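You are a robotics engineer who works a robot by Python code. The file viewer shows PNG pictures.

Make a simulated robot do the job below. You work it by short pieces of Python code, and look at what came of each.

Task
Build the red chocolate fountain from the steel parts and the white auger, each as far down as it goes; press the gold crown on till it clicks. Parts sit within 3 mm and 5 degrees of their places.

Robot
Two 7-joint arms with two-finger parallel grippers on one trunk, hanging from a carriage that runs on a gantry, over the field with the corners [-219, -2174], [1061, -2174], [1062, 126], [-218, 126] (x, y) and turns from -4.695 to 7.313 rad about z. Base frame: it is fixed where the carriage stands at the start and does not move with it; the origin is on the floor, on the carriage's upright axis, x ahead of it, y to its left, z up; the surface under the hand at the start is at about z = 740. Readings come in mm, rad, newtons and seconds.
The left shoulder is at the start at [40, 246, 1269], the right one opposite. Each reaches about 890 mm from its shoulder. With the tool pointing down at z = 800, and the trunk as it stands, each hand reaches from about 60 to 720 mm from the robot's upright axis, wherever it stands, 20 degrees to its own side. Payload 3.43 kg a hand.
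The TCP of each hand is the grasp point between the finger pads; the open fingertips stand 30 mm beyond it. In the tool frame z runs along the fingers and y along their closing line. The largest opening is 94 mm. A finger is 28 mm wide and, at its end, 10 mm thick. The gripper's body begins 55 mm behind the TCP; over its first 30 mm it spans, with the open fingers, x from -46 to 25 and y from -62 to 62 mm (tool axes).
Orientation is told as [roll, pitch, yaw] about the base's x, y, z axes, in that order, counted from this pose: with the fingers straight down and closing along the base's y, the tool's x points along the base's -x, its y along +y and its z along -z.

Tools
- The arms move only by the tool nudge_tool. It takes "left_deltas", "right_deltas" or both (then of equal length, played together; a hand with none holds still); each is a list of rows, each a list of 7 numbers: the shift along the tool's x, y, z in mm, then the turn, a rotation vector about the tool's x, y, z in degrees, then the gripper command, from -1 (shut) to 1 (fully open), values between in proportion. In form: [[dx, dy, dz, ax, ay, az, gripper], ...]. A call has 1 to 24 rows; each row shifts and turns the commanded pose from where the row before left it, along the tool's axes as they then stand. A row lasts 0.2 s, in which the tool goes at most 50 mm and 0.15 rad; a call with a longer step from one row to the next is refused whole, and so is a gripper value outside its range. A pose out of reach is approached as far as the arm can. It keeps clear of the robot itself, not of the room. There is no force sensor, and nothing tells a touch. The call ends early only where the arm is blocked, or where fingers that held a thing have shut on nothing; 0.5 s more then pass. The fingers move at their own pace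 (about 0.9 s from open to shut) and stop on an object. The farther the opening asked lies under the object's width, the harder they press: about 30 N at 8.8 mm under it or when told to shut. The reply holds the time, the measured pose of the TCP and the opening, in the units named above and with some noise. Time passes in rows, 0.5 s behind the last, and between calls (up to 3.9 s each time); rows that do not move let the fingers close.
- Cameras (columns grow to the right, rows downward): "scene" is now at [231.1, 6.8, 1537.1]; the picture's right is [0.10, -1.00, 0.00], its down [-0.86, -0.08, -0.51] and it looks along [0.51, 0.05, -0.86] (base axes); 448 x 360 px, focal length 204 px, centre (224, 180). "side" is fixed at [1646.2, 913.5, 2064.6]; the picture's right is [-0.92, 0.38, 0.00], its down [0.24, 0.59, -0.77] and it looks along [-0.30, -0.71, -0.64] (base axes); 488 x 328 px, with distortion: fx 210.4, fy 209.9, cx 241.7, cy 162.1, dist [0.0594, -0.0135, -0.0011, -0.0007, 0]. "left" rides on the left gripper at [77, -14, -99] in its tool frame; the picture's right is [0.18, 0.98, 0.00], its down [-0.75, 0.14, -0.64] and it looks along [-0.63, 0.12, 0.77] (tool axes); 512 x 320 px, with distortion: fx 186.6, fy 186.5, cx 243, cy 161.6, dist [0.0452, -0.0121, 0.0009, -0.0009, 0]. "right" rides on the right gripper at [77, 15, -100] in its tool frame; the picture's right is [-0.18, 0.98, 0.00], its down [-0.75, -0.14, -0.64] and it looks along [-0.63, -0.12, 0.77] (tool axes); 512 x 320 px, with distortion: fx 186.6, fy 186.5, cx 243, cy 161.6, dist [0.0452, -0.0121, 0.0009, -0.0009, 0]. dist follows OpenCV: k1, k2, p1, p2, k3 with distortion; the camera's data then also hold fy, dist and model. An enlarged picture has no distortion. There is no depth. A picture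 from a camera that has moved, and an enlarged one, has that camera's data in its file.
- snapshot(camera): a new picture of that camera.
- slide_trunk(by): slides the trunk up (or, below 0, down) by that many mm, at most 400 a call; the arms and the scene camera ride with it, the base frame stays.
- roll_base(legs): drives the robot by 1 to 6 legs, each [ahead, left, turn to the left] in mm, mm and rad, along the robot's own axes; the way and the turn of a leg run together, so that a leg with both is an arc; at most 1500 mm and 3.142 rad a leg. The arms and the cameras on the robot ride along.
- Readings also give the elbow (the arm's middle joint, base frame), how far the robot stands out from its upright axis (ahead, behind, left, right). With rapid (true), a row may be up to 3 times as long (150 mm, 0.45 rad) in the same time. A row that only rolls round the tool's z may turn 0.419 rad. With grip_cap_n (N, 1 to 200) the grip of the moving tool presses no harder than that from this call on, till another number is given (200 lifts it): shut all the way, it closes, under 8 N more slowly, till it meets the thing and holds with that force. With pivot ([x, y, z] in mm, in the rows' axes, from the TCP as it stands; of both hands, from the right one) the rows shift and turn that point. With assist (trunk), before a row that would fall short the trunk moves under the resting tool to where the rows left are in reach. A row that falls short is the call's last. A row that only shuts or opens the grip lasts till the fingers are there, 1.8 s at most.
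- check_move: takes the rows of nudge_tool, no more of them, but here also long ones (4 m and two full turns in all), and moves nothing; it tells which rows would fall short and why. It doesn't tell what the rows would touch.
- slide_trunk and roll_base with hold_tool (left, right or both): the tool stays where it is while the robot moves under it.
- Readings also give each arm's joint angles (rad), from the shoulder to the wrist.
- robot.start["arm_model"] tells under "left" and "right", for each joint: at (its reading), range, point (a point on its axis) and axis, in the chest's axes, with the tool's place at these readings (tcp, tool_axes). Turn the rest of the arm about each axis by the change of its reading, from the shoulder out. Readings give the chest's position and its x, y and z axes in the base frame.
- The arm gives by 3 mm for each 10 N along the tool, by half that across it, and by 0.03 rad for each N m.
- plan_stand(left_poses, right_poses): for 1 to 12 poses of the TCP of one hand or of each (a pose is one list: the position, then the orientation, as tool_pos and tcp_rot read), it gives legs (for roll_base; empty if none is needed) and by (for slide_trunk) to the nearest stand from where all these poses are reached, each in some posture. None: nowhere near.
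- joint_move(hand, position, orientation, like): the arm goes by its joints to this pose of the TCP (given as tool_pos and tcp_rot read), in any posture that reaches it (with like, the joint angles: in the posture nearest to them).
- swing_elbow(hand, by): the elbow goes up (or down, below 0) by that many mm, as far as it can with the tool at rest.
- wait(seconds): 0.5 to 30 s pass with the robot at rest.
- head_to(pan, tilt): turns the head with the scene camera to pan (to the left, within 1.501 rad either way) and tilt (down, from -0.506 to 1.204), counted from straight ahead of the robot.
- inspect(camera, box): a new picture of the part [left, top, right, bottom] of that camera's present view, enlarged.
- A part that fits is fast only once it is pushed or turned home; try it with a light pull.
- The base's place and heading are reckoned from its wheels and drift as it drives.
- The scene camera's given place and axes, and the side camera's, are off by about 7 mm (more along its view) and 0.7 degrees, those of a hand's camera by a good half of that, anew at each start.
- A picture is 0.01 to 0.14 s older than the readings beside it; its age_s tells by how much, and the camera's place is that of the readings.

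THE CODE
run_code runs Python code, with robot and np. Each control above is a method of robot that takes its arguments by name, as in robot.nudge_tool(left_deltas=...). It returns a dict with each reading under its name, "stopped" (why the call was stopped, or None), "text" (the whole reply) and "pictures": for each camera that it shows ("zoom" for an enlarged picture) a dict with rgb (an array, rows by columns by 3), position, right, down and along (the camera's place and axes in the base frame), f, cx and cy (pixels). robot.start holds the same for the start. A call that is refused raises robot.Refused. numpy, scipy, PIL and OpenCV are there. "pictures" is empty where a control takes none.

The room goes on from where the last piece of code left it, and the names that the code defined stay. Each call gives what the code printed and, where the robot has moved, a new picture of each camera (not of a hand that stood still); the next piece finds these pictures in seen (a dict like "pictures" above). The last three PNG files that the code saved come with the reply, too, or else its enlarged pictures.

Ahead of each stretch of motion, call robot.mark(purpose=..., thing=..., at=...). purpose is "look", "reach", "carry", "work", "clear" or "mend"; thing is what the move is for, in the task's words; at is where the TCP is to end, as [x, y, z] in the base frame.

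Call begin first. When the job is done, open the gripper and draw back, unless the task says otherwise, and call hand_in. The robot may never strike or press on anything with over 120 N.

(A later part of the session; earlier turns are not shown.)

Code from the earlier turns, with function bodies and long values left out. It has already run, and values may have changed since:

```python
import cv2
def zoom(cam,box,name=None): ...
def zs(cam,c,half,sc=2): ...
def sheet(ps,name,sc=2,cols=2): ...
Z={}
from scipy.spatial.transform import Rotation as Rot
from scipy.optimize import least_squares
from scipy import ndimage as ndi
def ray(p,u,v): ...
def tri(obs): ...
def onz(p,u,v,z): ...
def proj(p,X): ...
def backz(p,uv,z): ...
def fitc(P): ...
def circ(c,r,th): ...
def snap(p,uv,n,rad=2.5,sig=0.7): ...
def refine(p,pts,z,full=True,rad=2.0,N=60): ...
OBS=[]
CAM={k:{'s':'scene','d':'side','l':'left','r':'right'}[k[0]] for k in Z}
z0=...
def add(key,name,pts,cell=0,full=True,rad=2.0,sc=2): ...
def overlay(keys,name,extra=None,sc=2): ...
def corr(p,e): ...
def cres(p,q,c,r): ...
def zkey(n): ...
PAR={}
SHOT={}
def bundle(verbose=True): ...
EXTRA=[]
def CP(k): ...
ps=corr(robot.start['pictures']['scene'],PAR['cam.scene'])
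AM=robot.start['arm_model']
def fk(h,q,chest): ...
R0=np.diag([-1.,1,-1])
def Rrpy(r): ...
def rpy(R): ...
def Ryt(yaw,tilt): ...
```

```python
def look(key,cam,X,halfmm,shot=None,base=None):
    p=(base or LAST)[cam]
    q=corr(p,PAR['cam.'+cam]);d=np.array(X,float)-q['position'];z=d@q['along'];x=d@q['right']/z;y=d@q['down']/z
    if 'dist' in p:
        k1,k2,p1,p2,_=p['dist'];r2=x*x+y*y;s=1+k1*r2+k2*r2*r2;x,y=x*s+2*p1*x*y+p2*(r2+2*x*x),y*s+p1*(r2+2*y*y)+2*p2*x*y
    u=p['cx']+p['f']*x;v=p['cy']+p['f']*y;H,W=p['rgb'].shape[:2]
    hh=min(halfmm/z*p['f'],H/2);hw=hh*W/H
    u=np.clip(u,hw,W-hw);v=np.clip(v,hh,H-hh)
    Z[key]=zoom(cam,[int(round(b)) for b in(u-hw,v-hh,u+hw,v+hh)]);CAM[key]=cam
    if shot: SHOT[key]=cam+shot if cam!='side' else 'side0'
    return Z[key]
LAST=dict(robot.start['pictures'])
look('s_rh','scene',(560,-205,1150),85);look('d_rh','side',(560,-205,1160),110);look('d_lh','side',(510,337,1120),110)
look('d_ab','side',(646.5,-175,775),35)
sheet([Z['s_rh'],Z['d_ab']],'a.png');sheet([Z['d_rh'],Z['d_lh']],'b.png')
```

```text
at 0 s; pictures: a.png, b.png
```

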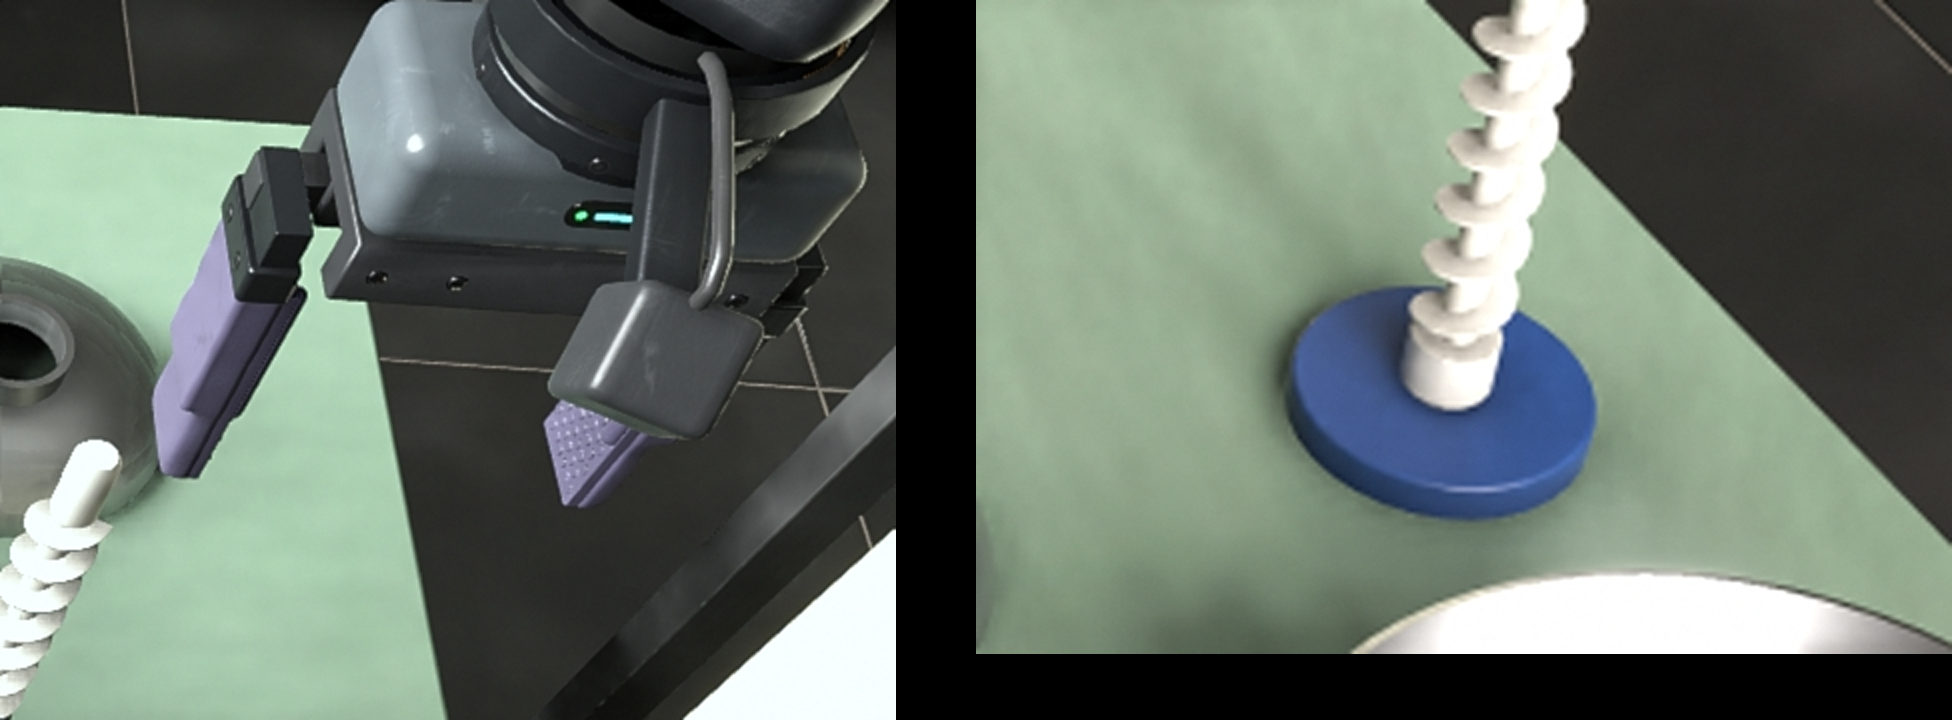

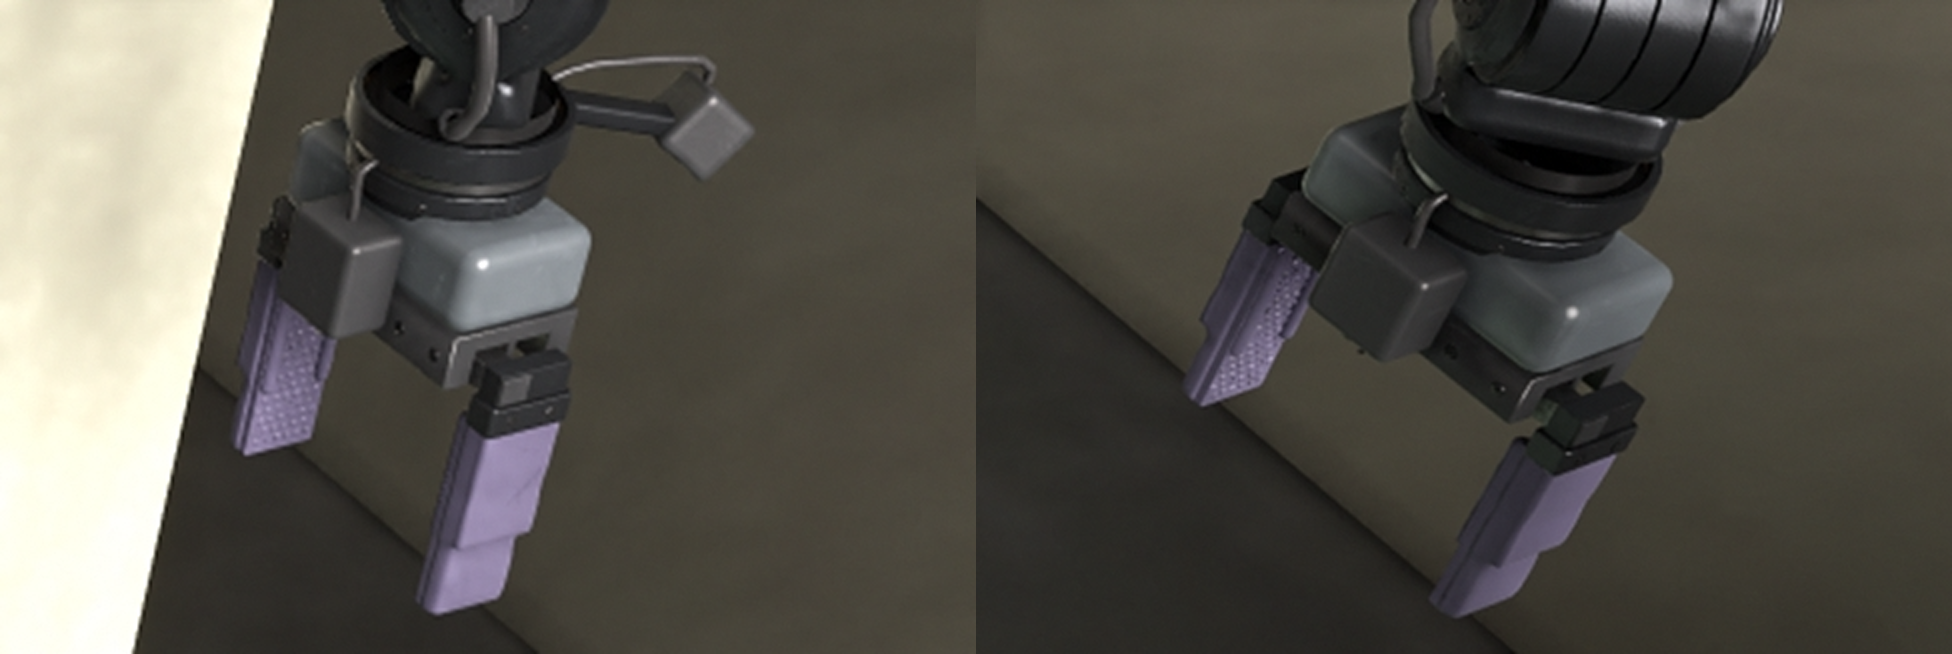

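```python
ST=dict(robot.start)
def pose(h,r=None):
    r=r or ST;return np.array(r[h+'_tool_pos'],float),Rrpy(r[h+'_tcp_rot'])
CMD={h:(pose(h)[0],R0.copy()) for h in('left','right')}
def totool(h,X): p,R=pose(h);return (X-p)@R
for nm,a,b in [('near finger outer corner +x',(167,476),(499,597)),('far finger inner +x',(566,506),(311,438)),('far finger inner -x',(544,423),(243,455))]:
    X,e=tri([(CP('s_rh'),a[0]/2,a[1]/2),(CP('d_rh'),b[0]/2,b[1]/2)]);print(nm,totool('right',X),e)
for b in [(705,182),(755,130),(700,72),(660,135)]:
    o,d=ray(CP('d_rh'),b[0]/2,b[1]/2);print('cam',totool('right',o+d*(-185-o[1])/d[1]))
def row(p0,Ra,p1,Rb,g): return list(Ra.T@(p1-p0))+list(np.degrees(Rot.from_matrix(Ra.T@Rb).as_rotvec()))+[g]
def chk(h,wps,off=np.zeros(3)):
    p,R=CMD[h];rows=[]
    for p1,R1 in wps:
        p1=np.array(p1,float)-off;rows.append(row(p,R,p1,R1,1));p,R=p1,R1
    return robot.check_move(**{h+'_deltas':[[float(x) for x in r] for r in rows]})
def ik(h,p,R,chest,q0,w=0.02):
    lo,hi=np.array(AM[h]['range']).T
    def f(q):
        t,Rr,_,_=fk(h,q,chest);return np.r_[(t-p)/100,Rot.from_matrix(R.T@Rr).as_rotvec()*2,w*(q-q0)]
    s=least_squares(f,np.clip(q0,lo+.011,hi-.011),bounds=(lo+.005,hi-.005));t,Rr,pts,_=fk(h,s.x,chest)
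    return s.x,np.linalg.norm(t-p),pts
def at(X,R,gp): return np.array(X,float)-R@np.array(gp,float),R
F=np.array([760,89.6])
off=np.array([160,65,0.])
corner=(12,0,30)
plans={'left':[at((854,495,900),Ryt(10,45),corner),at((854,495,1060),Ryt(10,45),corner),at((760,90,1060),Ryt(-20,45),corner),at((760,90,977),Ryt(-20,45),corner),
 at((872,326,765),Ryt(-10,48),corner),at((872,326,1100),Ryt(-10,48),corner),at((760,90,1100),Ryt(-20,48),corner),at((760,90,945),Ryt(-20,48),corner),
 at((651,421,762),Ryt(10,35),corner),at((760,90,1100),Ryt(-20,35),corner)],
 'right':[at((646,-175,960),Ryt(0,45),corner),at((646,-175,1255),Ryt(0,45),corner),at((760,90,1255),Ryt(24,45),corner),at((760,90,1027),Ryt(24,45),corner),
 at((868,-209,768),Ryt(0,52),corner),at((760,90,1100),Ryt(24,52),corner),at((760,90,900),Ryt(24,52),corner),
 at((575,101,750),Ryt(24,0),(0,0,30)),at((760,90,1080),Ryt(24,0),(0,0,30)),at((760,90,1005),Ryt(24,0),(0,0,30)),at((760,90,1255),Ryt(24,0),(0,0,30))]}
for h in plans:
    r=chk(h,plans[h],off);print(r['text'],list(r.keys()))
    q=np.array(ST[h+'_joint angles'])
    for p,R in plans[h]:
        q,e,pts=ik(h,p,R,np.array([0,0,1269])+off,q);print(p,q,round(e,1),pts[3],pts[4])
```

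```text
near finger outer corner +x [11.48 53.57 27.26] [0.3, 0.3]
far finger inner +x [ 11.26 -51.07  27.49] [0.3, 0.3]
far finger inner -x [-16.84 -50.95  27.83] [0.1, 0.1]
cam [  76.4    28.8  -103.74]
cam [  91.48   28.78 -119.7 ]
cam [  61.16   28.75 -147.33]
cam [  51.68   28.77 -126.53]
every row is in reach ['stopped', 'text', 'every row is in reach', 'pictures']
[841.47 492.79 929.7 ] [ 1.61  0.92 -2.13  1.4  -0.42 -0.37  2.16] 0.0 [ 427.54  564.14 1262.2 ] [ 665.47  485.65 1126.79]
[ 841.47  492.79 1089.7 ] [ 1.92  1.   -2.04  1.53 -0.79 -0.3   2.21] 0.0 [ 400.02  580.51 1326.11] [ 663.75  480.52 1286.65]
[ 748.04   94.35 1089.7 ] [ 1.87  0.44 -1.88  1.85 -0.91 -0.46  2.55] 0.0 [ 507.07  430.17 1354.74] [ 601.24  168.34 1294.02]
[ 748.04   94.35 1006.7 ] [ 1.74  0.42 -1.98  1.81 -0.74 -0.58  2.46] 0.0 [ 518.37  424.01 1310.4 ] [ 609.84  173.35 1210.83]
[857.95 328.48 793.99] [ 1.35  0.53 -2.29  1.12 -0.01 -0.3   2.07] 0.0 [ 492.99  461.48 1183.15] [674.88 380.94 979.34]
[ 857.95  328.48 1128.99] [ 2.04  0.78 -2.15  1.61 -0.65 -0.19  2.22] 0.0 [ 439.76  529.81 1371.58] [ 670.89  373.61 1314.2 ]
[ 746.6    94.88 1128.99] [ 2.05  0.42 -2.    1.9  -0.84 -0.41  2.65] 0.0 [ 490.24  424.45 1405.87] [ 586.07  168.92 1324.43]
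[746.6   94.88 973.99] [ 1.79  0.35 -2.2   1.81 -0.53 -0.64  2.5 ] 0.0 [ 522.92  404.33 1322.34] [ 602.97  176.9  1170.75]
[643.73 419.72 793.46] [ 1.61  0.9  -2.56  1.84 -0.21 -0.69  2.39] 0.0 [ 425.54  565.37 1250.86] [ 525.9   433.35 1019.33]
[ 753.07   92.52 1131.46] [ 2.16  0.3  -2.1   1.74 -0.85 -0.04  2.69] 0.0 [ 484.25  384.74 1441.02] [ 611.41  145.68 1352.75]
right hand would fall short: row 11 (row 11: joint 3 at its end (1 is at the shoulder); short by 61.0 mm and 0.0 rad; the last pose is in reach with the trunk moved by 100.0 mm; with assist the robot looks for a place from which the rows are in reach) ['stopped', 'text', 'right hand would fall short', 'pictures']
[ 633.27 -175.    989.7 ] [ 1.8   1.   -2.13  2.32 -0.86 -0.88  2.64] 0.0 [ 404.48 -451.43 1299.  ] [ 501.39 -203.93 1196.68]
[ 633.27 -175.   1284.7 ] [ 2.44  0.95 -1.77  2.27 -1.44 -0.05  2.88] 0.0 [ 347.55 -439.6  1433.92] [ 446.35 -175.95 1476.91]
[ 748.37   84.82 1284.7 ] [ 2.22  0.31 -1.77  1.65 -1.07 -0.04  2.58] 0.0 [ 468.57 -255.93 1464.  ] [ 577.21    7.08 1475.95]
[ 748.37   84.82 1056.7 ] [ 1.88  0.3  -2.    1.77 -0.77 -0.45  2.55] 0.0 [ 520.63 -253.31 1356.94] [ 606.02    0.84 1260.83]
[ 851.75 -209.    795.93] [ 1.4   0.48 -2.43  1.18 -0.01 -0.51  2.31] 0.0 [ 501.8  -319.36 1194.39] [ 663.9  -236.93  975.19]
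[ 745.15   83.39 1127.93] [ 2.08  0.31 -2.06  1.87 -0.72 -0.45  2.66] 0.0 [ 496.82 -258.18 1416.35] [ 581.4    -6.99 1312.09]
[745.15  83.39 927.93] [ 1.74  0.17 -2.34  1.7  -0.3  -0.69  2.47] 0.0 [ 536.52 -217.38 1303.33] [ 599.83  -15.42 1112.74]
[575. 101. 780.] [ 1.51 -0.13 -2.28  1.41 -0.86  0.05  2.73] 0.0 [ 531.32 -114.55 1230.  ] [ 570.98  101.   1048.1 ]
[ 760.   90. 1110.] [ 2.1  -0.26 -2.43  0.97 -0.96  0.96  2.46] 0.0 [ 490.26  -76.   1411.89] [ 697.9   106.96 1344.54]
[ 760.   90. 1035.] [ 1.97 -0.24 -2.43  0.98 -0.9   0.83  2.5 ] 0.0 [ 507.39  -79.61 1373.53] [ 703.89  103.07 1277.92]
[ 760.   90. 1285.] [ 2.36 -0.32 -2.56  0.82 -1.    1.34  2.35] 7.5 [ 441.61  -57.67 1474.19] [ 673.34  107.41 1487.09]
at 0 s; pictures: scene, side
```

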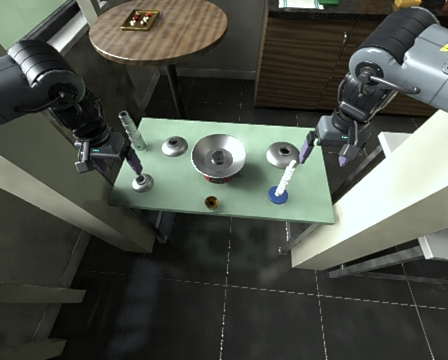

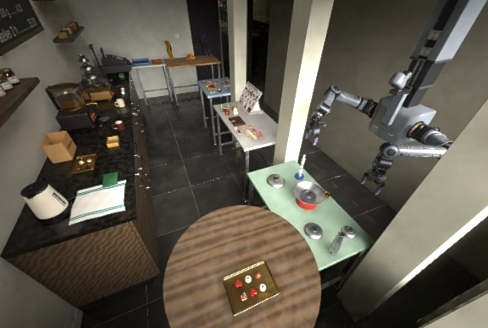

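```python
from scipy.spatial.transform import Slerp
PIL_=[(478,636,572,776),(483,636,-634,-429)]
def clearance(pts,tcp):
    segs=[(pts[1],pts[3],55,80),(pts[3],pts[4],70,50),(pts[4],pts[5],55,55),(pts[5],tcp,60,62)];m=1e9
    for a,b,r0,r1 in segs:
        for s in np.linspace(0,1,9):
            x=a+(b-a)*s
            for x0,x1,y0,y1 in PIL_: m=min(m,np.hypot(max(x0-x[0],0,x[0]-x1),max(y0-x[1],0,x[1]-y1))-(r0+(r1-r0)*s))
    return m
def step_ik(h,q,p,R,chest):
    lo,hi=np.array(AM[h]['range']).T
    for it in range(6):
        t,Rr,pts,ax=fk(h,q,chest);e=np.r_[(p-t)/1000,Rot.from_matrix(R@Rr.T).as_rotvec()*0.3]
        J=np.vstack([np.cross(ax,(t-pts)/1000).T,ax.T*0.3])
        q=np.clip(q+J.T@np.linalg.solve(J@J.T+1e-5*np.eye(6),e),lo,hi)
    t,Rr,pts,ax=fk(h,q,chest)
    return q,np.linalg.norm(t-p),pts,t
def sim(h,q,wps,chest,verbose=True):
    p,R,_,_=fk(h,q,chest);lo,hi=np.array(AM[h]['range']).T
    for p1,R1 in wps:
        sl=Slerp([0,1],Rot.from_matrix([R,R1]));c=1e9;em=0;jm=9
        for s in np.linspace(0,1,13)[1:]:
            q,e,pts,t=step_ik(h,q,p+(p1-p)*s,sl(s).as_matrix(),chest);c=min(c,clearance(pts,t));em=max(em,e);jm=min(jm,(q-lo).min(),(hi-q).min())
        p,R=p1,R1
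        if verbose: print(p.round(),q,'err %.0f clr %.0f jm %.2f'%(em,c,jm),pts[3].round())
    return q
corner=(14,0,30)
off=np.array([180,65,0.]);chest=np.array([0,0,1269])+off
plans={'left':[at((790,484,950),Ryt(10,50),corner),at((854,495,912),Ryt(10,50),corner),at((854,480,1060),Ryt(10,50),corner),at((760,90,1060),Ryt(-20,50),corner),at((760,90,989),Ryt(-20,50),corner),at((700,112,1040),Ryt(-20,50),corner),at((800,326,900),Ryt(0,50),corner),
 at((872,326,765),Ryt(0,50),corner),at((860,300,1100),Ryt(0,50),corner),at((760,90,1100),Ryt(-20,50),corner),at((760,90,945),Ryt(-20,50),corner),at((690,115,1000),Ryt(-20,50),corner),at((620,421,850),Ryt(10,50),corner),
 at((651,421,762),Ryt(10,50),corner),at((760,90,1100),Ryt(-20,50),corner)],
 'right':[at((585,-186,990),Ryt(10,62),corner),at((646,-175,960),Ryt(10,62),corner),at((646,-175,1010),Ryt(10,62),corner),at((720,-10,1255),Ryt(20,62),corner),at((760,90,1255),Ryt(24,62),corner),at((760,90,1027),Ryt(24,62),corner),at((700,60,1060),Ryt(24,62),corner),at((800,-209,900),Ryt(0,55),corner),
 at((868,-209,768),Ryt(0,55),corner),at((760,90,1100),Ryt(24,55),corner),at((760,90,900),Ryt(24,55),corner),at((660,45,960),Ryt(24,55),corner),at((560,95,880),Ryt(34,20),corner),
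 at((575,101,750),Ryt(34,20),corner),at((590,101,950),Ryt(34,20),corner),at((760,90,1080),Ryt(24,20),corner),at((760,90,1005),Ryt(24,20),corner)]}
Q0={}
for h in plans:
  for j3 in(-0.2,-0.6):
    q,e,pts=ik(h,*plans[h][0],chest,np.array([0.6,0.3,j3,1.5,0,-1,-j3]));Q0[h,j3]=q
    print(h,j3);sim(h,q,plans[h],chest)
```

```text
left -0.2
[776. 482. 980.] [ 0.27  0.01  0.47  1.85 -0.43 -1.23  0.15] err 0 clr 53 jm 0.41 [336. 330. 950.]
[840. 493. 942.] [ 0.36  0.13  0.34  1.55 -0.29 -1.05  0.13] err 0 clr 53 jm 0.43 [366. 365. 966.]
[ 840.  478. 1090.] [ 0.57  0.08  0.38  1.72 -0.37 -1.42  0.14] err 0 clr 54 jm 0.48 [ 426.  350. 1001.]
[ 747.   95. 1090.] [ 0.38 -0.12 -0.31  2.   -0.39 -1.53  0.39] err 0 clr 87 jm 0.27 [373. 260. 970.]
[ 747.   95. 1019.] [ 0.32  0.05 -0.43  1.95 -0.33 -1.34  0.48] err 0 clr 206 jm 0.29 [353. 314. 956.]
[ 687.  117. 1070.] [ 0.2  -0.09 -0.31  2.21 -0.41 -1.55  0.38] err 0 clr 210 jm 0.30 [315. 273. 945.]
[786. 326. 930.] [ 0.15  0.21 -0.06  1.84 -0.25 -1.09  0.4 ] err 0 clr 150 jm 0.31 [300. 379. 945.]
[858. 326. 795.] [ 0.33  0.2  -0.21  1.24 -0.07 -0.67  0.32] err 0 clr 146 jm 0.60 [356. 371. 963.]
[ 846.  300. 1130.] [ 0.61  0.    0.04  1.8  -0.38 -1.53  0.33] err 0 clr 148 jm 0.40 [ 438.  313. 1008.]
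[ 747.   95. 1130.] [ 0.45 -0.21 -0.26  2.01 -0.44 -1.64  0.36] err 0 clr 191 jm 0.19 [390. 232. 985.]
[747.  95. 975.] [ 0.31  0.16 -0.53  1.9  -0.27 -1.22  0.56] err 0 clr 176 jm 0.21 [350. 350. 957.]
[ 677.  120. 1030.] [ 0.14  0.05 -0.37  2.21 -0.42 -1.44  0.49] err 0 clr 179 jm 0.30 [296. 317. 937.]
[606. 419. 880.] [-0.49  0.62 -0.01  2.21 -0.01 -0.9   0.72] err 0 clr 91 jm 0.20 [ 119.  507. 1010.]
[637. 419. 792.] [-0.35  0.54 -0.17  1.91  0.12 -0.71  0.6 ] err 0 clr 91 jm 0.32 [150. 482. 983.]
[ 747.   95. 1130.] [ 0.45 -0.22 -0.24  2.01 -0.49 -1.64  0.4 ] err 0 clr 119 jm 0.18 [390. 229. 986.]
left -0.6
[776. 482. 980.] [ 0.21  0.31  0.3   1.82 -0.74 -1.12  0.74] err 0 clr 25 jm 0.69 [317. 425. 963.]
[840. 493. 942.] [ 0.33  0.4   0.11  1.54 -0.49 -0.96  0.62] err 0 clr 25 jm 0.71 [351. 447. 986.]
[ 840.  478. 1090.] [ 0.6   0.21  0.36  1.67 -0.9  -1.37  0.7 ] err 0 clr 23 jm 0.57 [ 429.  393. 1013.]
[ 747.   95. 1090.] [ 0.44 -0.2  -0.15  1.95 -1.05 -1.55  0.88] err 0 clr 47 jm 0.19 [390. 238. 984.]
[ 747.   95. 1019.] [ 0.46  0.18 -0.48  1.92 -0.8  -1.28  1.06] err 0 clr 152 jm 0.23 [393. 356. 979.]
[ 687.  117. 1070.] [ 0.23 -0.3  -0.08  2.17 -1.12 -1.6   0.79] err 0 clr 160 jm 0.10 [324. 210. 961.]
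[786. 326. 930.] [ 0.26  0.56 -0.34  1.83 -0.43 -1.01  0.98] err 0 clr 77 jm 0.18 [325. 482. 994.]
[858. 326. 795.] [ 0.44  0.44 -0.59  1.24 -0.1  -0.64  0.78] err 0 clr 76 jm 0.72 [377. 439. 995.]
[ 846.  300. 1130.] [ 0.7   0.01  0.16  1.72 -1.12 -1.53  0.97] err 0 clr 73 jm 0.34 [ 462.  320. 1030.]
[ 747.   95. 1130.] [ 0.51 -0.4   0.01  1.94 -1.22 -1.71  0.84] err 8 clr 167 jm 0.00 [ 400.  179. 1012.]
[747.  95. 975.] [ 0.54  0.37 -0.73  1.88 -0.61 -1.14  1.17] err 0 clr 93 jm 0.03 [ 406.  415. 1004.]
[ 677.  120. 1030.] [ 0.24 -0.03 -0.21  2.16 -1.26 -1.45  1.18] err 0 clr 95 jm 0.20 [332. 294. 948.]
[606. 419. 880.] [-0.13  1.26 -0.68  2.21  0.26 -0.92  1.25] err 0 clr 89 jm 0.20 [ 228.  628. 1144.]
[637. 419. 792.] [-0.04  1.01 -0.77  1.9   0.32 -0.77  1.09] err 0 clr 87 jm 0.33 [ 234.  587. 1070.]
[ 747.   95. 1130.] [ 0.52 -0.4   0.05  1.94 -1.29 -1.72  0.87] err 21 clr 82 jm 0.00 [ 402.  180. 1013.]
right -0.2
[ 565. -189. 1016.] [ 1.57  1.43 -2.57  2.51  0.81 -0.83  0.89] err 44 clr 94 jm 0.00 [ 286. -514. 1243.]
[ 626. -178.  986.] [ 1.61  1.22 -2.5   2.4   0.64 -0.88  1.2 ] err 36 clr 43 jm 0.00 [ 355. -493. 1249.]
[ 626. -178. 1036.] [ 1.81  1.34 -2.45  2.5   0.26 -0.93  1.44] err 0 clr 45 jm 0.02 [ 319. -507. 1268.]
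[ 701.  -17. 1281.] [ 2.4   0.68 -1.94  2.23 -0.93 -0.41  2.78] err 3 clr -9 jm 0.00 [ 418. -371. 1470.]
[ 742.   82. 1281.] [ 2.31  0.4  -1.91  1.97 -0.85 -0.4   2.75] err 0 clr 8 jm 0.22 [ 467. -286. 1478.]
[ 742.   82. 1053.] [ 1.93  0.31 -2.22  1.97 -0.41 -0.85  2.52] err 0 clr 64 jm 0.26 [ 536. -260. 1367.]
[ 682.   52. 1086.] [ 2.02  0.41 -2.15  2.23 -0.62 -0.93  2.68] err 0 clr 56 jm 0.29 [ 517. -293. 1392.]
[ 783. -209.  929.] [ 1.83  0.74 -2.57  1.86 -0.07 -0.78  2.29] err 1 clr -48 jm 0.00 [ 480. -397. 1310.]
[ 851. -209.  797.] [ 1.44  0.48 -2.54  1.28  0.09 -0.61  2.34] err 0 clr -42 jm 0.00 [ 523. -322. 1203.]
[ 745.   83. 1129.] [ 2.05  0.34 -2.03  1.96 -0.74 -0.57  2.68] err 0 clr 17 jm 0.03 [ 517. -268. 1410.]
[745.  83. 929.] [ 1.71  0.21 -2.33  1.77 -0.25 -0.81  2.4 ] err 0 clr 83 jm 0.24 [ 556. -230. 1293.]
[645.  38. 989.] [ 1.83  0.4  -2.26  2.22 -0.48 -1.02  2.55] err 0 clr 59 jm 0.24 [ 536. -290. 1333.]
[562.  97. 913.] [ 1.72  0.12 -2.07  2.01 -0.95 -0.39  2.79] err 0 clr 64 jm 0.20 [ 558. -194. 1306.]
[577. 103. 783.] [ 1.47  0.04 -2.25  1.71 -0.71 -0.48  2.55] err 0 clr 157 jm 0.23 [ 556. -170. 1215.]
[592. 103. 983.] [ 1.85  0.16 -1.96  2.   -1.02 -0.21  2.78] err 0 clr 143 jm 0.22 [ 549. -206. 1352.]
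[ 763.   91. 1113.] [ 2.01  0.11 -1.92  1.42 -1.11  0.2   2.51] err 0 clr 134 jm 0.24 [ 533. -191. 1403.]
[ 763.   91. 1038.] [ 1.89  0.11 -1.98  1.43 -1.02  0.08  2.52] err 0 clr 158 jm 0.36 [ 547. -189. 1363.]
right -0.6
[ 565. -189. 1016.] [ 1.57  1.43 -2.57  2.51  0.81 -0.83  0.89] err 44 clr 94 jm 0.00 [ 286. -514. 1243.]
[ 626. -178.  986.] [ 1.61  1.22 -2.5   2.4   0.64 -0.88  1.2 ] err 36 clr 43 jm 0.00 [ 355. -493. 1249.]
[ 626. -178. 1036.] [ 1.81  1.34 -2.45  2.5   0.26 -0.93  1.44] err 0 clr 45 jm 0.02 [ 319. -507. 1268.]
[ 701.  -17. 1281.] [ 2.4   0.68 -1.94  2.23 -0.93 -0.41  2.78] err 3 clr -9 jm 0.00 [ 418. -371. 1470.]
[ 742.   82. 1281.] [ 2.31  0.4  -1.91  1.97 -0.85 -0.4   2.75] err 0 clr 8 jm 0.22 [ 467. -286. 1478.]
[ 742.   82. 1053.] [ 1.93  0.31 -2.22  1.97 -0.41 -0.85  2.52] err 0 clr 64 jm 0.26 [ 536. -260. 1367.]
[ 682.   52. 1086.] [ 2.02  0.41 -2.15  2.23 -0.62 -0.93  2.68] err 0 clr 56 jm 0.29 [ 517. -293. 1392.]
[ 783. -209.  929.] [ 1.83  0.74 -2.57  1.86 -0.07 -0.78  2.29] err 1 clr -48 jm 0.00 [ 480. -397. 1310.]
[ 851. -209.  797.] [ 1.44  0.48 -2.54  1.28  0.09 -0.61  2.34] err 0 clr -42 jm 0.00 [ 523. -322. 1203.]
[ 745.   83. 1129.] [ 2.05  0.34 -2.03  1.96 -0.74 -0.57  2.68] err 0 clr 17 jm 0.03 [ 517. -268. 1410.]
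[745.  83. 929.] [ 1.71  0.21 -2.33  1.77 -0.25 -0.81  2.4 ] err 0 clr 83 jm 0.24 [ 556. -230. 1293.]
[645.  38. 989.] [ 1.83  0.4  -2.26  2.22 -0.48 -1.02  2.55] err 0 clr 59 jm 0.24 [ 536. -290. 1333.]
[562.  97. 913.] [ 1.72  0.12 -2.07  2.01 -0.95 -0.39  2.79] err 0 clr 64 jm 0.20 [ 558. -194. 1306.]
[577. 103. 783.] [ 1.47  0.04 -2.25  1.71 -0.71 -0.48  2.55] err 0 clr 157 jm 0.23 [ 556. -170. 1215.]
[592. 103. 983.] [ 1.85  0.16 -1.96  2.   -1.02 -0.21  2.78] err 0 clr 143 jm 0.22 [ 549. -206. 1352.]
[ 763.   91. 1113.] [ 2.01  0.11 -1.92  1.42 -1.11  0.2   2.51] err 0 clr 134 jm 0.24 [ 533. -191. 1403.]
[ 763.   91. 1038.] [ 1.89  0.11 -1.98  1.43 -1.02  0.08  2.52] err 0 clr 158 jm 0.36 [ 547. -189. 1363.]
at 0 s; pictures: none, as the robot has not moved
```

```python
def ike(h,p,R,chest,out,q0=None):
    lo,hi=np.array(AM[h]['range']).T;sg=1 if h=='left' else -1
    def f(q):
        t,Rr,pts,_=fk(h,q,chest);return np.r_[(t-p)/100,Rot.from_matrix(R.T@Rr).as_rotvec()*2,(sg*(pts[3,1]-pts[1,1])-out)/2000]
    s=least_squares(f,np.array([0.1,0.2,-0.2,2,0,-1.3,0.2]) if q0 is None else q0,bounds=(lo+.005,hi-.005));return s.x
off=np.array([160,55,0.]);chest=np.array([0,0,1269])+off
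plans={'left':[at((785,483,950),Ryt(10,50),corner),at((854,495,912),Ryt(10,50),corner),at((850,470,1060),Ryt(10,50),corner),at((760,90,1060),Ryt(-28,50),corner),at((760,90,989),Ryt(-28,50),corner),at((700,122,1040),Ryt(-28,50),corner),at((800,326,900),Ryt(0,50),corner),
 at((872,326,765),Ryt(0,50),corner),at((860,300,1100),Ryt(0,50),corner),at((760,90,1100),Ryt(-28,50),corner),at((760,90,945),Ryt(-28,50),corner),at((690,125,1000),Ryt(-28,50),corner),at((620,421,850),Ryt(12,50),corner),
 at((651,421,762),Ryt(12,50),corner),at((760,90,1100),Ryt(-28,50),corner)],
 'right':[at((595,-184,990),Ryt(10,50),corner),at((646,-175,960),Ryt(10,50),corner),at((646,-175,1010),Ryt(10,50),corner),at((740,0,1255),Ryt(20,50),corner),at((760,90,1255),Ryt(30,50),corner),at((760,90,1027),Ryt(30,50),corner),at((700,55,1060),Ryt(30,50),corner),at((800,-209,900),Ryt(0,55),corner),
 at((868,-209,768),Ryt(0,55),corner),at((760,90,1100),Ryt(32,55),corner),at((760,90,900),Ryt(32,55),corner),at((660,30,960),Ryt(32,55),corner),at((560,90,880),Ryt(40,25),corner),
 at((575,101,750),Ryt(40,25),corner),at((590,101,950),Ryt(40,25),corner),at((760,90,1080),Ryt(32,25),corner),at((760,90,1015),Ryt(32,25),corner)]}
for h in plans:
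  for out in(70,):
    q=ike(h,*plans[h][0],chest,out);Q0[h]=q
    print(h,out);sim(h,q,plans[h],chest)
```

```text
left 70
[771. 481. 980.] [ 0.28  0.17  0.39  1.77 -0.59 -1.17  0.43] err 0 clr 44 jm 0.57 [318. 371. 958.]
[840. 493. 942.] [ 0.4   0.28  0.22  1.45 -0.39 -0.98  0.36] err 0 clr 39 jm 0.59 [355. 401. 983.]
[ 836.  468. 1090.] [ 0.6   0.16  0.34  1.64 -0.59 -1.37  0.4 ] err 0 clr 40 jm 0.57 [ 413.  367. 1012.]
[ 748.   97. 1090.] [ 0.42 -0.38  0.04  1.91 -0.84 -1.53  0.34] err 0 clr 75 jm 0.02 [357. 177. 994.]
[ 748.   97. 1019.] [ 0.32 -0.15 -0.12  1.86 -0.73 -1.3   0.43] err 0 clr 275 jm 0.04 [335. 247. 961.]
[ 688.  129. 1070.] [ 0.19 -0.4   0.08  2.16 -0.68 -1.59 -0.  ] err 37 clr 269 jm 0.00 [291. 171. 968.]
[786. 326. 930.] [ 0.19  0.09  0.03  1.77 -0.2  -1.08  0.21] err 15 clr 177 jm 0.00 [296. 333. 944.]
[858. 326. 795.] [ 0.38  0.1  -0.06  1.15 -0.07 -0.64  0.15] err 0 clr 175 jm 0.50 [354. 334. 967.]
[ 846.  300. 1130.] [ 0.64  0.01  0.03  1.73 -0.21 -1.5   0.18] err 0 clr 177 jm 0.41 [ 427.  305. 1016.]
[ 748.   97. 1130.] [ 0.45 -0.39 -0.06  1.96 -0.38 -1.62 -0.03] err 0 clr 204 jm 0.01 [ 364.  170. 1001.]
[748.  97. 975.] [ 0.2  -0.21 -0.14  1.84 -0.35 -1.22  0.  ] err 0 clr 303 jm 0.02 [297. 228. 951.]
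[ 678.  132. 1030.] [ 0.07 -0.4   0.01  2.16 -0.53 -1.46 -0.1 ] err 7 clr 293 jm 0.00 [252. 169. 960.]
[606. 418. 880.] [-0.28 -0.16  0.39  2.16 -0.24 -0.96  0.03] err 0 clr 92 jm 0.01 [134. 258. 938.]
[637. 418. 792.] [-0.22 -0.13  0.35  1.86 -0.13 -0.74 -0.05] err 0 clr 92 jm 0.24 [154. 267. 934.]
[ 748.   97. 1130.] [ 0.44 -0.35 -0.13  1.96 -0.14 -1.62 -0.19] err 0 clr 119 jm 0.05 [364. 181. 996.]
right 70
[ 581. -186. 1020.] [-0.03  0.18 -0.33  2.51  1.47 -1.55 -1.23] err 0 clr 162 jm 0.00 [ 220. -242.  933.]
[ 632. -177.  990.] [ 0.16 -0.4   0.09  2.29  1.47 -1.4  -1.98] err 29 clr 150 jm 0.00 [279. -61. 965.]
[ 632. -177. 1040.] [ 0.14  0.2  -0.35  2.38  1.36 -1.61 -1.08] err 5 clr 163 jm 0.00 [ 274. -248.  942.]
[ 727.   -5. 1285.] [ 1.01  0.06 -0.6   1.94  0.87 -2.01 -0.42] err 7 clr 77 jm 0.00 [ 501. -193. 1110.]
[ 748.   83. 1285.] [ 1.   -0.22 -0.54  1.73  0.85 -1.9  -0.59] err 5 clr 165 jm 0.00 [ 489. -103. 1114.]
[ 748.   83. 1057.] [ 0.36 -0.4  -0.38  1.79  0.73 -1.36 -0.9 ] err 12 clr 238 jm 0.00 [334. -48. 991.]
[ 688.   48. 1090.] [ 0.39 -0.12 -0.6   2.06  0.89 -1.59 -0.75] err 1 clr 245 jm 0.00 [ 350. -132.  970.]
[ 783. -209.  929.] [ 0.23 -0.39  0.35  1.79  0.06 -0.98 -0.57] err 17 clr 160 jm 0.00 [300. -72. 966.]
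[ 851. -209.  797.] [ 0.4  -0.27  0.48  1.19 -0.05 -0.57 -0.52] err 0 clr 160 jm 0.01 [ 353. -113.  975.]
[ 746.   81. 1129.] [ 0.42 -0.37 -0.34  1.9   0.28 -1.47 -0.48] err 5 clr 183 jm 0.00 [353. -58. 996.]
[746.  81. 929.] [ 0.1  -0.4  -0.16  1.69 -0.09 -0.99 -0.43] err 10 clr 305 jm 0.00 [263. -54. 964.]
[646.  21. 989.] [-0.16 -0.4  -0.14  2.17 -0.32 -1.23 -0.32] err 4 clr 299 jm 0.00 [182. -55. 958.]
[560.  90. 913.] [ 0.02 -0.06 -0.63  2.04 -0.03 -1.66 -0.04] err 0 clr 293 jm 0.05 [ 232. -154.  932.]
[575. 101. 783.] [-0.01 -0.02 -0.63  1.72 -0.03 -1.29 -0.04] err 0 clr 291 jm 0.35 [ 222. -165.  931.]
[590. 101. 983.] [ 0.17 -0.18 -0.59  2.03 -0.04 -1.83 -0.07] err 0 clr 291 jm 0.17 [ 281. -115.  948.]
[ 760.   90. 1113.] [ 0.74 -0.35 -0.3   1.54  0.01 -1.91 -0.12] err 0 clr 274 jm 0.05 [ 434.  -66. 1057.]
[ 760.   90. 1048.] [ 0.63 -0.32 -0.33  1.53  0.   -1.78 -0.13] err 0 clr 273 jm 0.05 [ 411.  -76. 1028.]
at 0 s; pictures: none, as the robot has not moved
```

```python
def mk(tl=55,ta=45,tc=25):
  return {'left':[at((785,478,960),Ryt(14,tl),corner),at((854,495,912),Ryt(14,tl),corner),at((840,440,1060),Ryt(8,tl),corner),at((760,90,1060),Ryt(-25,tl),corner),at((760,90,989),Ryt(-25,tl),corner),at((700,122,1040),Ryt(-25,tl),corner),at((800,326,900),Ryt(-5,tl),corner),
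 at((872,326,765),Ryt(-5,tl),corner),at((830,250,1100),Ryt(-12,tl),corner),at((760,90,1100),Ryt(-25,tl),corner),at((760,90,945),Ryt(-25,tl),corner),at((690,125,1000),Ryt(-25,tl),corner),at((620,421,850),Ryt(12,tl),corner),
 at((651,421,762),Ryt(12,tl),corner),at((760,90,1100),Ryt(-25,tl),corner)],
 'right':[at((605,-180,1000),Ryt(5,ta),corner),at((646,-175,960),Ryt(5,ta),corner),at((646,-175,1010),Ryt(5,ta),corner),at((740,0,1255),Ryt(20,ta),corner),at((760,90,1255),Ryt(25,ta),corner),at((760,90,1027),Ryt(25,ta),corner),at((700,55,1060),Ryt(25,ta),corner),at((800,-209,900),Ryt(0,55),corner),
 at((868,-209,768),Ryt(0,55),corner),at((760,90,1100),Ryt(25,55),corner),at((760,90,900),Ryt(25,55),corner),at((660,30,960),Ryt(25,55),corner),at((560,90,880),Ryt(35,tc),corner),
 at((575,101,750),Ryt(35,tc),corner),at((590,101,950),Ryt(35,tc),corner),at((760,90,1080),Ryt(25,tc),corner),at((760,90,1015),Ryt(25,tc),corner)]}
for off in([100,50,-80],[130,55,0]):
  for h,w in mk().items():
    print(off,h);sim(h,np.array(ST[h+'_joint angles']),w,np.array([0,0,1269.])+off)
```

```text
[100, 50, -80] left
[769. 474. 989.] [ 1.84  1.07 -2.06  1.68 -0.6  -0.58  2.22] err 0 clr -0 jm 0.06 [ 323.  581. 1225.]
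[838. 491. 941.] [ 1.7   0.88 -2.08  1.32 -0.43 -0.43  2.17] err 0 clr -7 jm 0.48 [ 377.  540. 1204.]
[ 824.  438. 1089.] [ 1.96  0.92 -1.98  1.5  -0.75 -0.37  2.2 ] err 0 clr -3 jm 0.49 [ 357.  547. 1265.]
[ 745.   97. 1089.] [ 1.93  0.55 -1.86  1.77 -0.72 -0.39  2.29] err 0 clr 17 jm 0.60 [ 428.  448. 1289.]
[ 745.   97. 1018.] [ 1.82  0.55 -1.94  1.77 -0.57 -0.49  2.21] err 0 clr 51 jm 0.63 [ 438.  447. 1254.]
[ 685.  129. 1069.] [ 1.95  0.7  -1.89  2.02 -0.73 -0.5   2.33] err 0 clr 30 jm 0.49 [ 401.  493. 1283.]
[784. 327. 929.] [ 1.7   0.87 -2.08  1.67 -0.34 -0.53  2.06] err 0 clr 22 jm 0.48 [ 379.  538. 1205.]
[856. 327. 794.] [ 1.39  0.56 -2.13  1.09 -0.07 -0.34  2.02] err 0 clr 16 jm 0.44 [ 433.  454. 1120.]
[ 814.  253. 1129.] [ 2.    0.72 -1.91  1.58 -0.75 -0.27  2.2 ] err 0 clr 19 jm 0.45 [ 394.  497. 1294.]
[ 745.   97. 1129.] [ 2.    0.54 -1.84  1.75 -0.78 -0.32  2.32] err 0 clr 33 jm 0.67 [ 421.  446. 1309.]
[745.  97. 974.] [ 1.75  0.53 -1.99  1.74 -0.46 -0.53  2.15] err 0 clr 52 jm 0.57 [ 444.  443. 1232.]
[ 675.  132. 1029.] [ 1.9   0.72 -1.95  2.06 -0.64 -0.58  2.28] err 0 clr 26 jm 0.46 [ 404.  497. 1266.]
[604. 418. 879.] [ 1.7   1.31 -2.31  2.17 -0.09 -0.96  1.94] err 0 clr 23 jm 0.25 [ 253.  617. 1182.]
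[635. 418. 791.] [ 1.51  1.07 -2.38  1.9   0.19 -0.91  1.93] err 0 clr 54 jm 0.18 [ 320.  583. 1155.]
[ 745.   97. 1129.] [ 1.97  0.55 -1.79  1.75 -0.81 -0.34  2.3 ] err 0 clr 22 jm 0.23 [ 423.  448. 1301.]
[100, 50, -80] right
[ 594. -181. 1031.] [ 2.05  1.02 -1.94  2.34 -1.13 -0.53  2.72] err 0 clr 15 jm 0.05 [ 325. -469. 1272.]
[ 635. -176.  991.] [ 1.93  0.96 -1.98  2.19 -0.97 -0.6   2.58] err 0 clr 41 jm 0.18 [ 349. -457. 1254.]
[ 635. -176. 1041.] [ 2.03  0.96 -1.93  2.2  -1.09 -0.48  2.65] err 0 clr 42 jm 0.31 [ 341. -456. 1277.]
[ 729.   -4. 1286.] [ 2.27  0.38 -1.71  1.43 -1.19  0.09  2.38] err 0 clr 35 jm 0.28 [ 393. -293. 1395.]
[ 750.   85. 1286.] [ 2.23  0.14 -1.73  1.17 -1.13  0.15  2.31] err 0 clr 87 jm 0.28 [ 411. -213. 1394.]
[ 750.   85. 1058.] [ 1.91  0.25 -1.86  1.5  -0.86 -0.24  2.4 ] err 0 clr 101 jm 0.36 [ 459. -250. 1293.]
[ 690.   50. 1091.] [ 2.01  0.4  -1.81  1.79 -0.97 -0.27  2.53] err 0 clr 57 jm 0.47 [ 437. -300. 1319.]
[ 783. -209.  929.] [ 1.73  0.78 -2.12  1.68 -0.43 -0.63  2.23] err 0 clr 0 jm 0.45 [ 398. -417. 1215.]
[ 851. -209.  797.] [ 1.44  0.51 -2.18  1.13 -0.14 -0.46  2.16] err 0 clr -6 jm 0.39 [ 443. -339. 1130.]
[ 745.   83. 1129.] [ 1.98  0.33 -1.79  1.62 -0.84 -0.36  2.41] err 0 clr 7 jm 0.40 [ 446. -277. 1313.]
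[745.  83. 929.] [ 1.68  0.29 -2.03  1.58 -0.44 -0.59  2.23] err 0 clr 74 jm 0.54 [ 472. -266. 1210.]
[645.  23. 989.] [ 1.83  0.55 -1.98  2.07 -0.65 -0.74  2.41] err 0 clr 13 jm 0.44 [ 437. -348. 1255.]
[560.  90. 913.] [ 1.79  0.22 -1.91  1.91 -1.01 -0.27  2.61] err 0 clr 19 jm 0.39 [ 471. -243. 1253.]
[575. 101. 783.] [ 1.56  0.13 -2.08  1.67 -0.78 -0.4   2.42] err 0 clr 109 jm 0.41 [ 479. -213. 1169.]
[590. 101. 983.] [ 1.9   0.21 -1.83  1.82 -1.08 -0.1   2.57] err 0 clr 111 jm 0.39 [ 462. -239. 1290.]
[ 760.   90. 1113.] [ 2.03 -0.03 -1.89  0.97 -1.17  0.32  2.23] err 0 clr 113 jm 0.29 [ 448. -156. 1329.]
[ 760.   90. 1048.] [ 1.93  0.   -1.91  1.06 -1.09  0.21  2.28] err 0 clr 182 jm 0.30 [ 461. -168. 1298.]
[130, 55, 0] left
[769. 474. 989.] [ 1.71  1.1  -2.13  1.73 -0.37 -0.68  2.15] err 0 clr -14 jm 0.07 [ 349.  591. 1276.]
[838. 491. 941.] [ 1.57  0.89 -2.14  1.36 -0.25 -0.51  2.15] err 0 clr -21 jm 0.43 [ 404.  548. 1252.]
[ 824.  438. 1089.] [ 1.85  0.99 -2.03  1.63 -0.6  -0.5   2.19] err 0 clr -21 jm 0.43 [ 375.  569. 1314.]
[ 745.   97. 1089.] [ 1.81  0.57 -1.93  1.87 -0.59 -0.56  2.25] err 0 clr -7 jm 0.54 [ 466.  458. 1330.]
[ 745.   97. 1018.] [ 1.69  0.54 -2.02  1.82 -0.4  -0.63  2.13] err 0 clr 35 jm 0.55 [ 474.  452. 1292.]
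[ 685.  129. 1069.] [ 1.81  0.71 -1.98  2.1  -0.57 -0.69  2.25] err 0 clr 1 jm 0.42 [ 441.  499. 1323.]
[784. 327. 929.] [ 1.57  0.85 -2.18  1.67 -0.12 -0.61  1.98] err 0 clr -9 jm 0.39 [ 413.  539. 1252.]
[856. 327. 794.] [ 1.25  0.5  -2.19  0.99  0.07 -0.36  2.03] err 0 clr -9 jm 0.37 [ 458.  440. 1153.]
[ 814.  253. 1129.] [ 1.9   0.78 -1.97  1.74 -0.63 -0.43  2.2 ] err 0 clr -8 jm 0.38 [ 421.  519. 1343.]
[ 745.   97. 1129.] [ 1.89  0.57 -1.91  1.88 -0.68 -0.5   2.32] err 0 clr -1 jm 0.60 [ 460.  458. 1355.]
[745.  97. 974.] [ 1.63  0.51 -2.1   1.76 -0.27 -0.65  2.07] err 0 clr 36 jm 0.47 [ 480.  443. 1273.]
[ 675.  132. 1029.] [ 1.76  0.7  -2.08  2.1  -0.41 -0.75  2.15] err 0 clr 0 jm 0.41 [ 444.  499. 1307.]
[604. 418. 879.] [ 1.54  1.15 -2.54  2.08  0.46 -0.99  1.71] err 0 clr -9 jm 0.02 [ 324.  603. 1239.]
[635. 418. 791.] [ 1.33  0.92 -2.49  1.76  0.48 -0.93  1.89] err 0 clr 21 jm 0.03 [ 378.  559. 1192.]
[ 745.   97. 1129.] [ 1.84  0.58 -1.84  1.87 -0.71 -0.52  2.28] err 0 clr -10 jm 0.09 [ 461.  462. 1341.]
[130, 55, 0] right
[ 594. -181. 1031.] [ 1.87  1.08 -2.05  2.4  -0.95 -0.77  2.6 ] err 0 clr -11 jm 0.06 [ 351. -476. 1310.]
[ 635. -176.  991.] [ 1.76  1.01 -2.08  2.22 -0.74 -0.79  2.42] err 0 clr 19 jm 0.13 [ 373. -463. 1292.]
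[ 635. -176. 1041.] [ 1.87  1.01 -2.02  2.27 -0.93 -0.7   2.56] err 0 clr 19 jm 0.24 [ 368. -464. 1317.]
[ 729.   -4. 1286.] [ 2.18  0.49 -1.72  1.72 -1.14 -0.07  2.51] err 0 clr -2 jm 0.25 [ 430. -324. 1443.]
[ 750.   85. 1286.] [ 2.14  0.26 -1.72  1.5  -1.08 -0.04  2.45] err 0 clr 42 jm 0.33 [ 455. -250. 1446.]
[ 750.   85. 1058.] [ 1.8   0.28 -1.93  1.63 -0.77 -0.41  2.42] err 0 clr 89 jm 0.40 [ 497. -257. 1336.]
[ 690.   50. 1091.] [ 1.9   0.42 -1.89  1.92 -0.89 -0.46  2.56] err 0 clr 46 jm 0.44 [ 477. -303. 1363.]
[ 783. -209.  929.] [ 1.62  0.78 -2.24  1.68 -0.19 -0.71  2.15] err 0 clr -26 jm 0.33 [ 429. -411. 1262.]
[ 851. -209.  797.] [ 1.29  0.46 -2.26  1.03  0.01 -0.47  2.17] err 0 clr -26 jm 0.30 [ 467. -320. 1164.]
[ 745.   83. 1129.] [ 1.87  0.37 -1.86  1.77 -0.75 -0.54  2.42] err 0 clr 6 jm 0.31 [ 485. -285. 1356.]
[745.  83. 929.] [ 1.56  0.27 -2.14  1.59 -0.25 -0.69  2.15] err 0 clr 64 jm 0.43 [ 503. -258. 1248.]
[645.  23. 989.] [ 1.71  0.54 -2.14  2.09 -0.37 -0.9   2.23] err 0 clr 8 jm 0.42 [ 474. -342. 1293.]
[560.  90. 913.] [ 1.63  0.21 -1.99  1.91 -0.93 -0.46  2.57] err 0 clr 14 jm 0.43 [ 507. -234. 1275.]
[575. 101. 783.] [ 1.39  0.11 -2.15  1.6  -0.65 -0.52  2.33] err 0 clr 117 jm 0.41 [ 501. -204. 1191.]
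[590. 101. 983.] [ 1.74  0.21 -1.89  1.88 -1.03 -0.3   2.59] err 0 clr 115 jm 0.42 [ 504. -234. 1317.]
[ 760.   90. 1113.] [ 1.9   0.09 -1.84  1.24 -1.13  0.09  2.34] err 0 clr 114 jm 0.34 [ 494. -192. 1371.]
[ 760.   90. 1048.] [ 1.8   0.09 -1.88  1.26 -1.04  0.01  2.35] err 0 clr 156 jm 0.35 [ 503. -193. 1337.]
at 0 s; pictures: none, as the robot has not moved
```

```python
def simsum(h,q,wps,chest,n=5):
    p,R,_,_=fk(h,q,chest);lo,hi=np.array(AM[h]['range']).T;C=[];E=[];J=[];Q4=[]
    for i,(p1,R1) in enumerate(wps):
        sl=Slerp([0,1],Rot.from_matrix([R,R1]))
        for s in np.linspace(0,1,n+1)[1:]:
            q,e,pts,t=step_ik(h,q,p+(p1-p)*s,sl(s).as_matrix(),chest);C.append(clearance(pts,t));E.append(e);Q4.append(q[3])
            if i: J.append(min((q-lo).min(),(hi-q).min()))
        p,R=p1,R1
    return 'clr %.0f err %.0f jm %.2f q4 %.2f'%(min(C),max(E),min(J),min(Q4))
W=mk(55,55,30)
for off in([30,45,-200],[50,45,-170],[50,45,-230],[70,45,-150],[70,-30,-150],[70,120,-150]):
    print(off,[simsum(h,np.array(ST[h+'_joint angles']),w,np.array([0,0,1269.])+off) for h,w in W.items()])
for h in W: print(chk(h,W[h],np.array([45,45,-190.]))['text'])
```

```text
[30, 45, -200] ['clr 33 err 0 jm 0.39 q4 0.91', 'clr 40 err 22 jm 0.00 q4 0.27']
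[50, 45, -170] ['clr 22 err 0 jm 0.34 q4 1.00', 'clr 31 err 0 jm 0.09 q4 0.36']
[50, 45, -230] ['clr 26 err 0 jm 0.36 q4 1.05', 'clr 24 err 24 jm 0.00 q4 0.10']
[70, 45, -150] ['clr 11 err 0 jm 0.31 q4 1.08', 'clr 17 err 0 jm 0.21 q4 0.74']
[70, -30, -150] ['clr 47 err 0 jm 0.29 q4 1.02', 'clr -17 err 56 jm 0.00 q4 0.28']
[70, 120, -150] ['clr -24 err 0 jm 0.27 q4 1.09', 'clr 55 err 0 jm 0.22 q4 0.99']
every row is in reach
every row is in reach
at 0 s; pictures: scene, side
```

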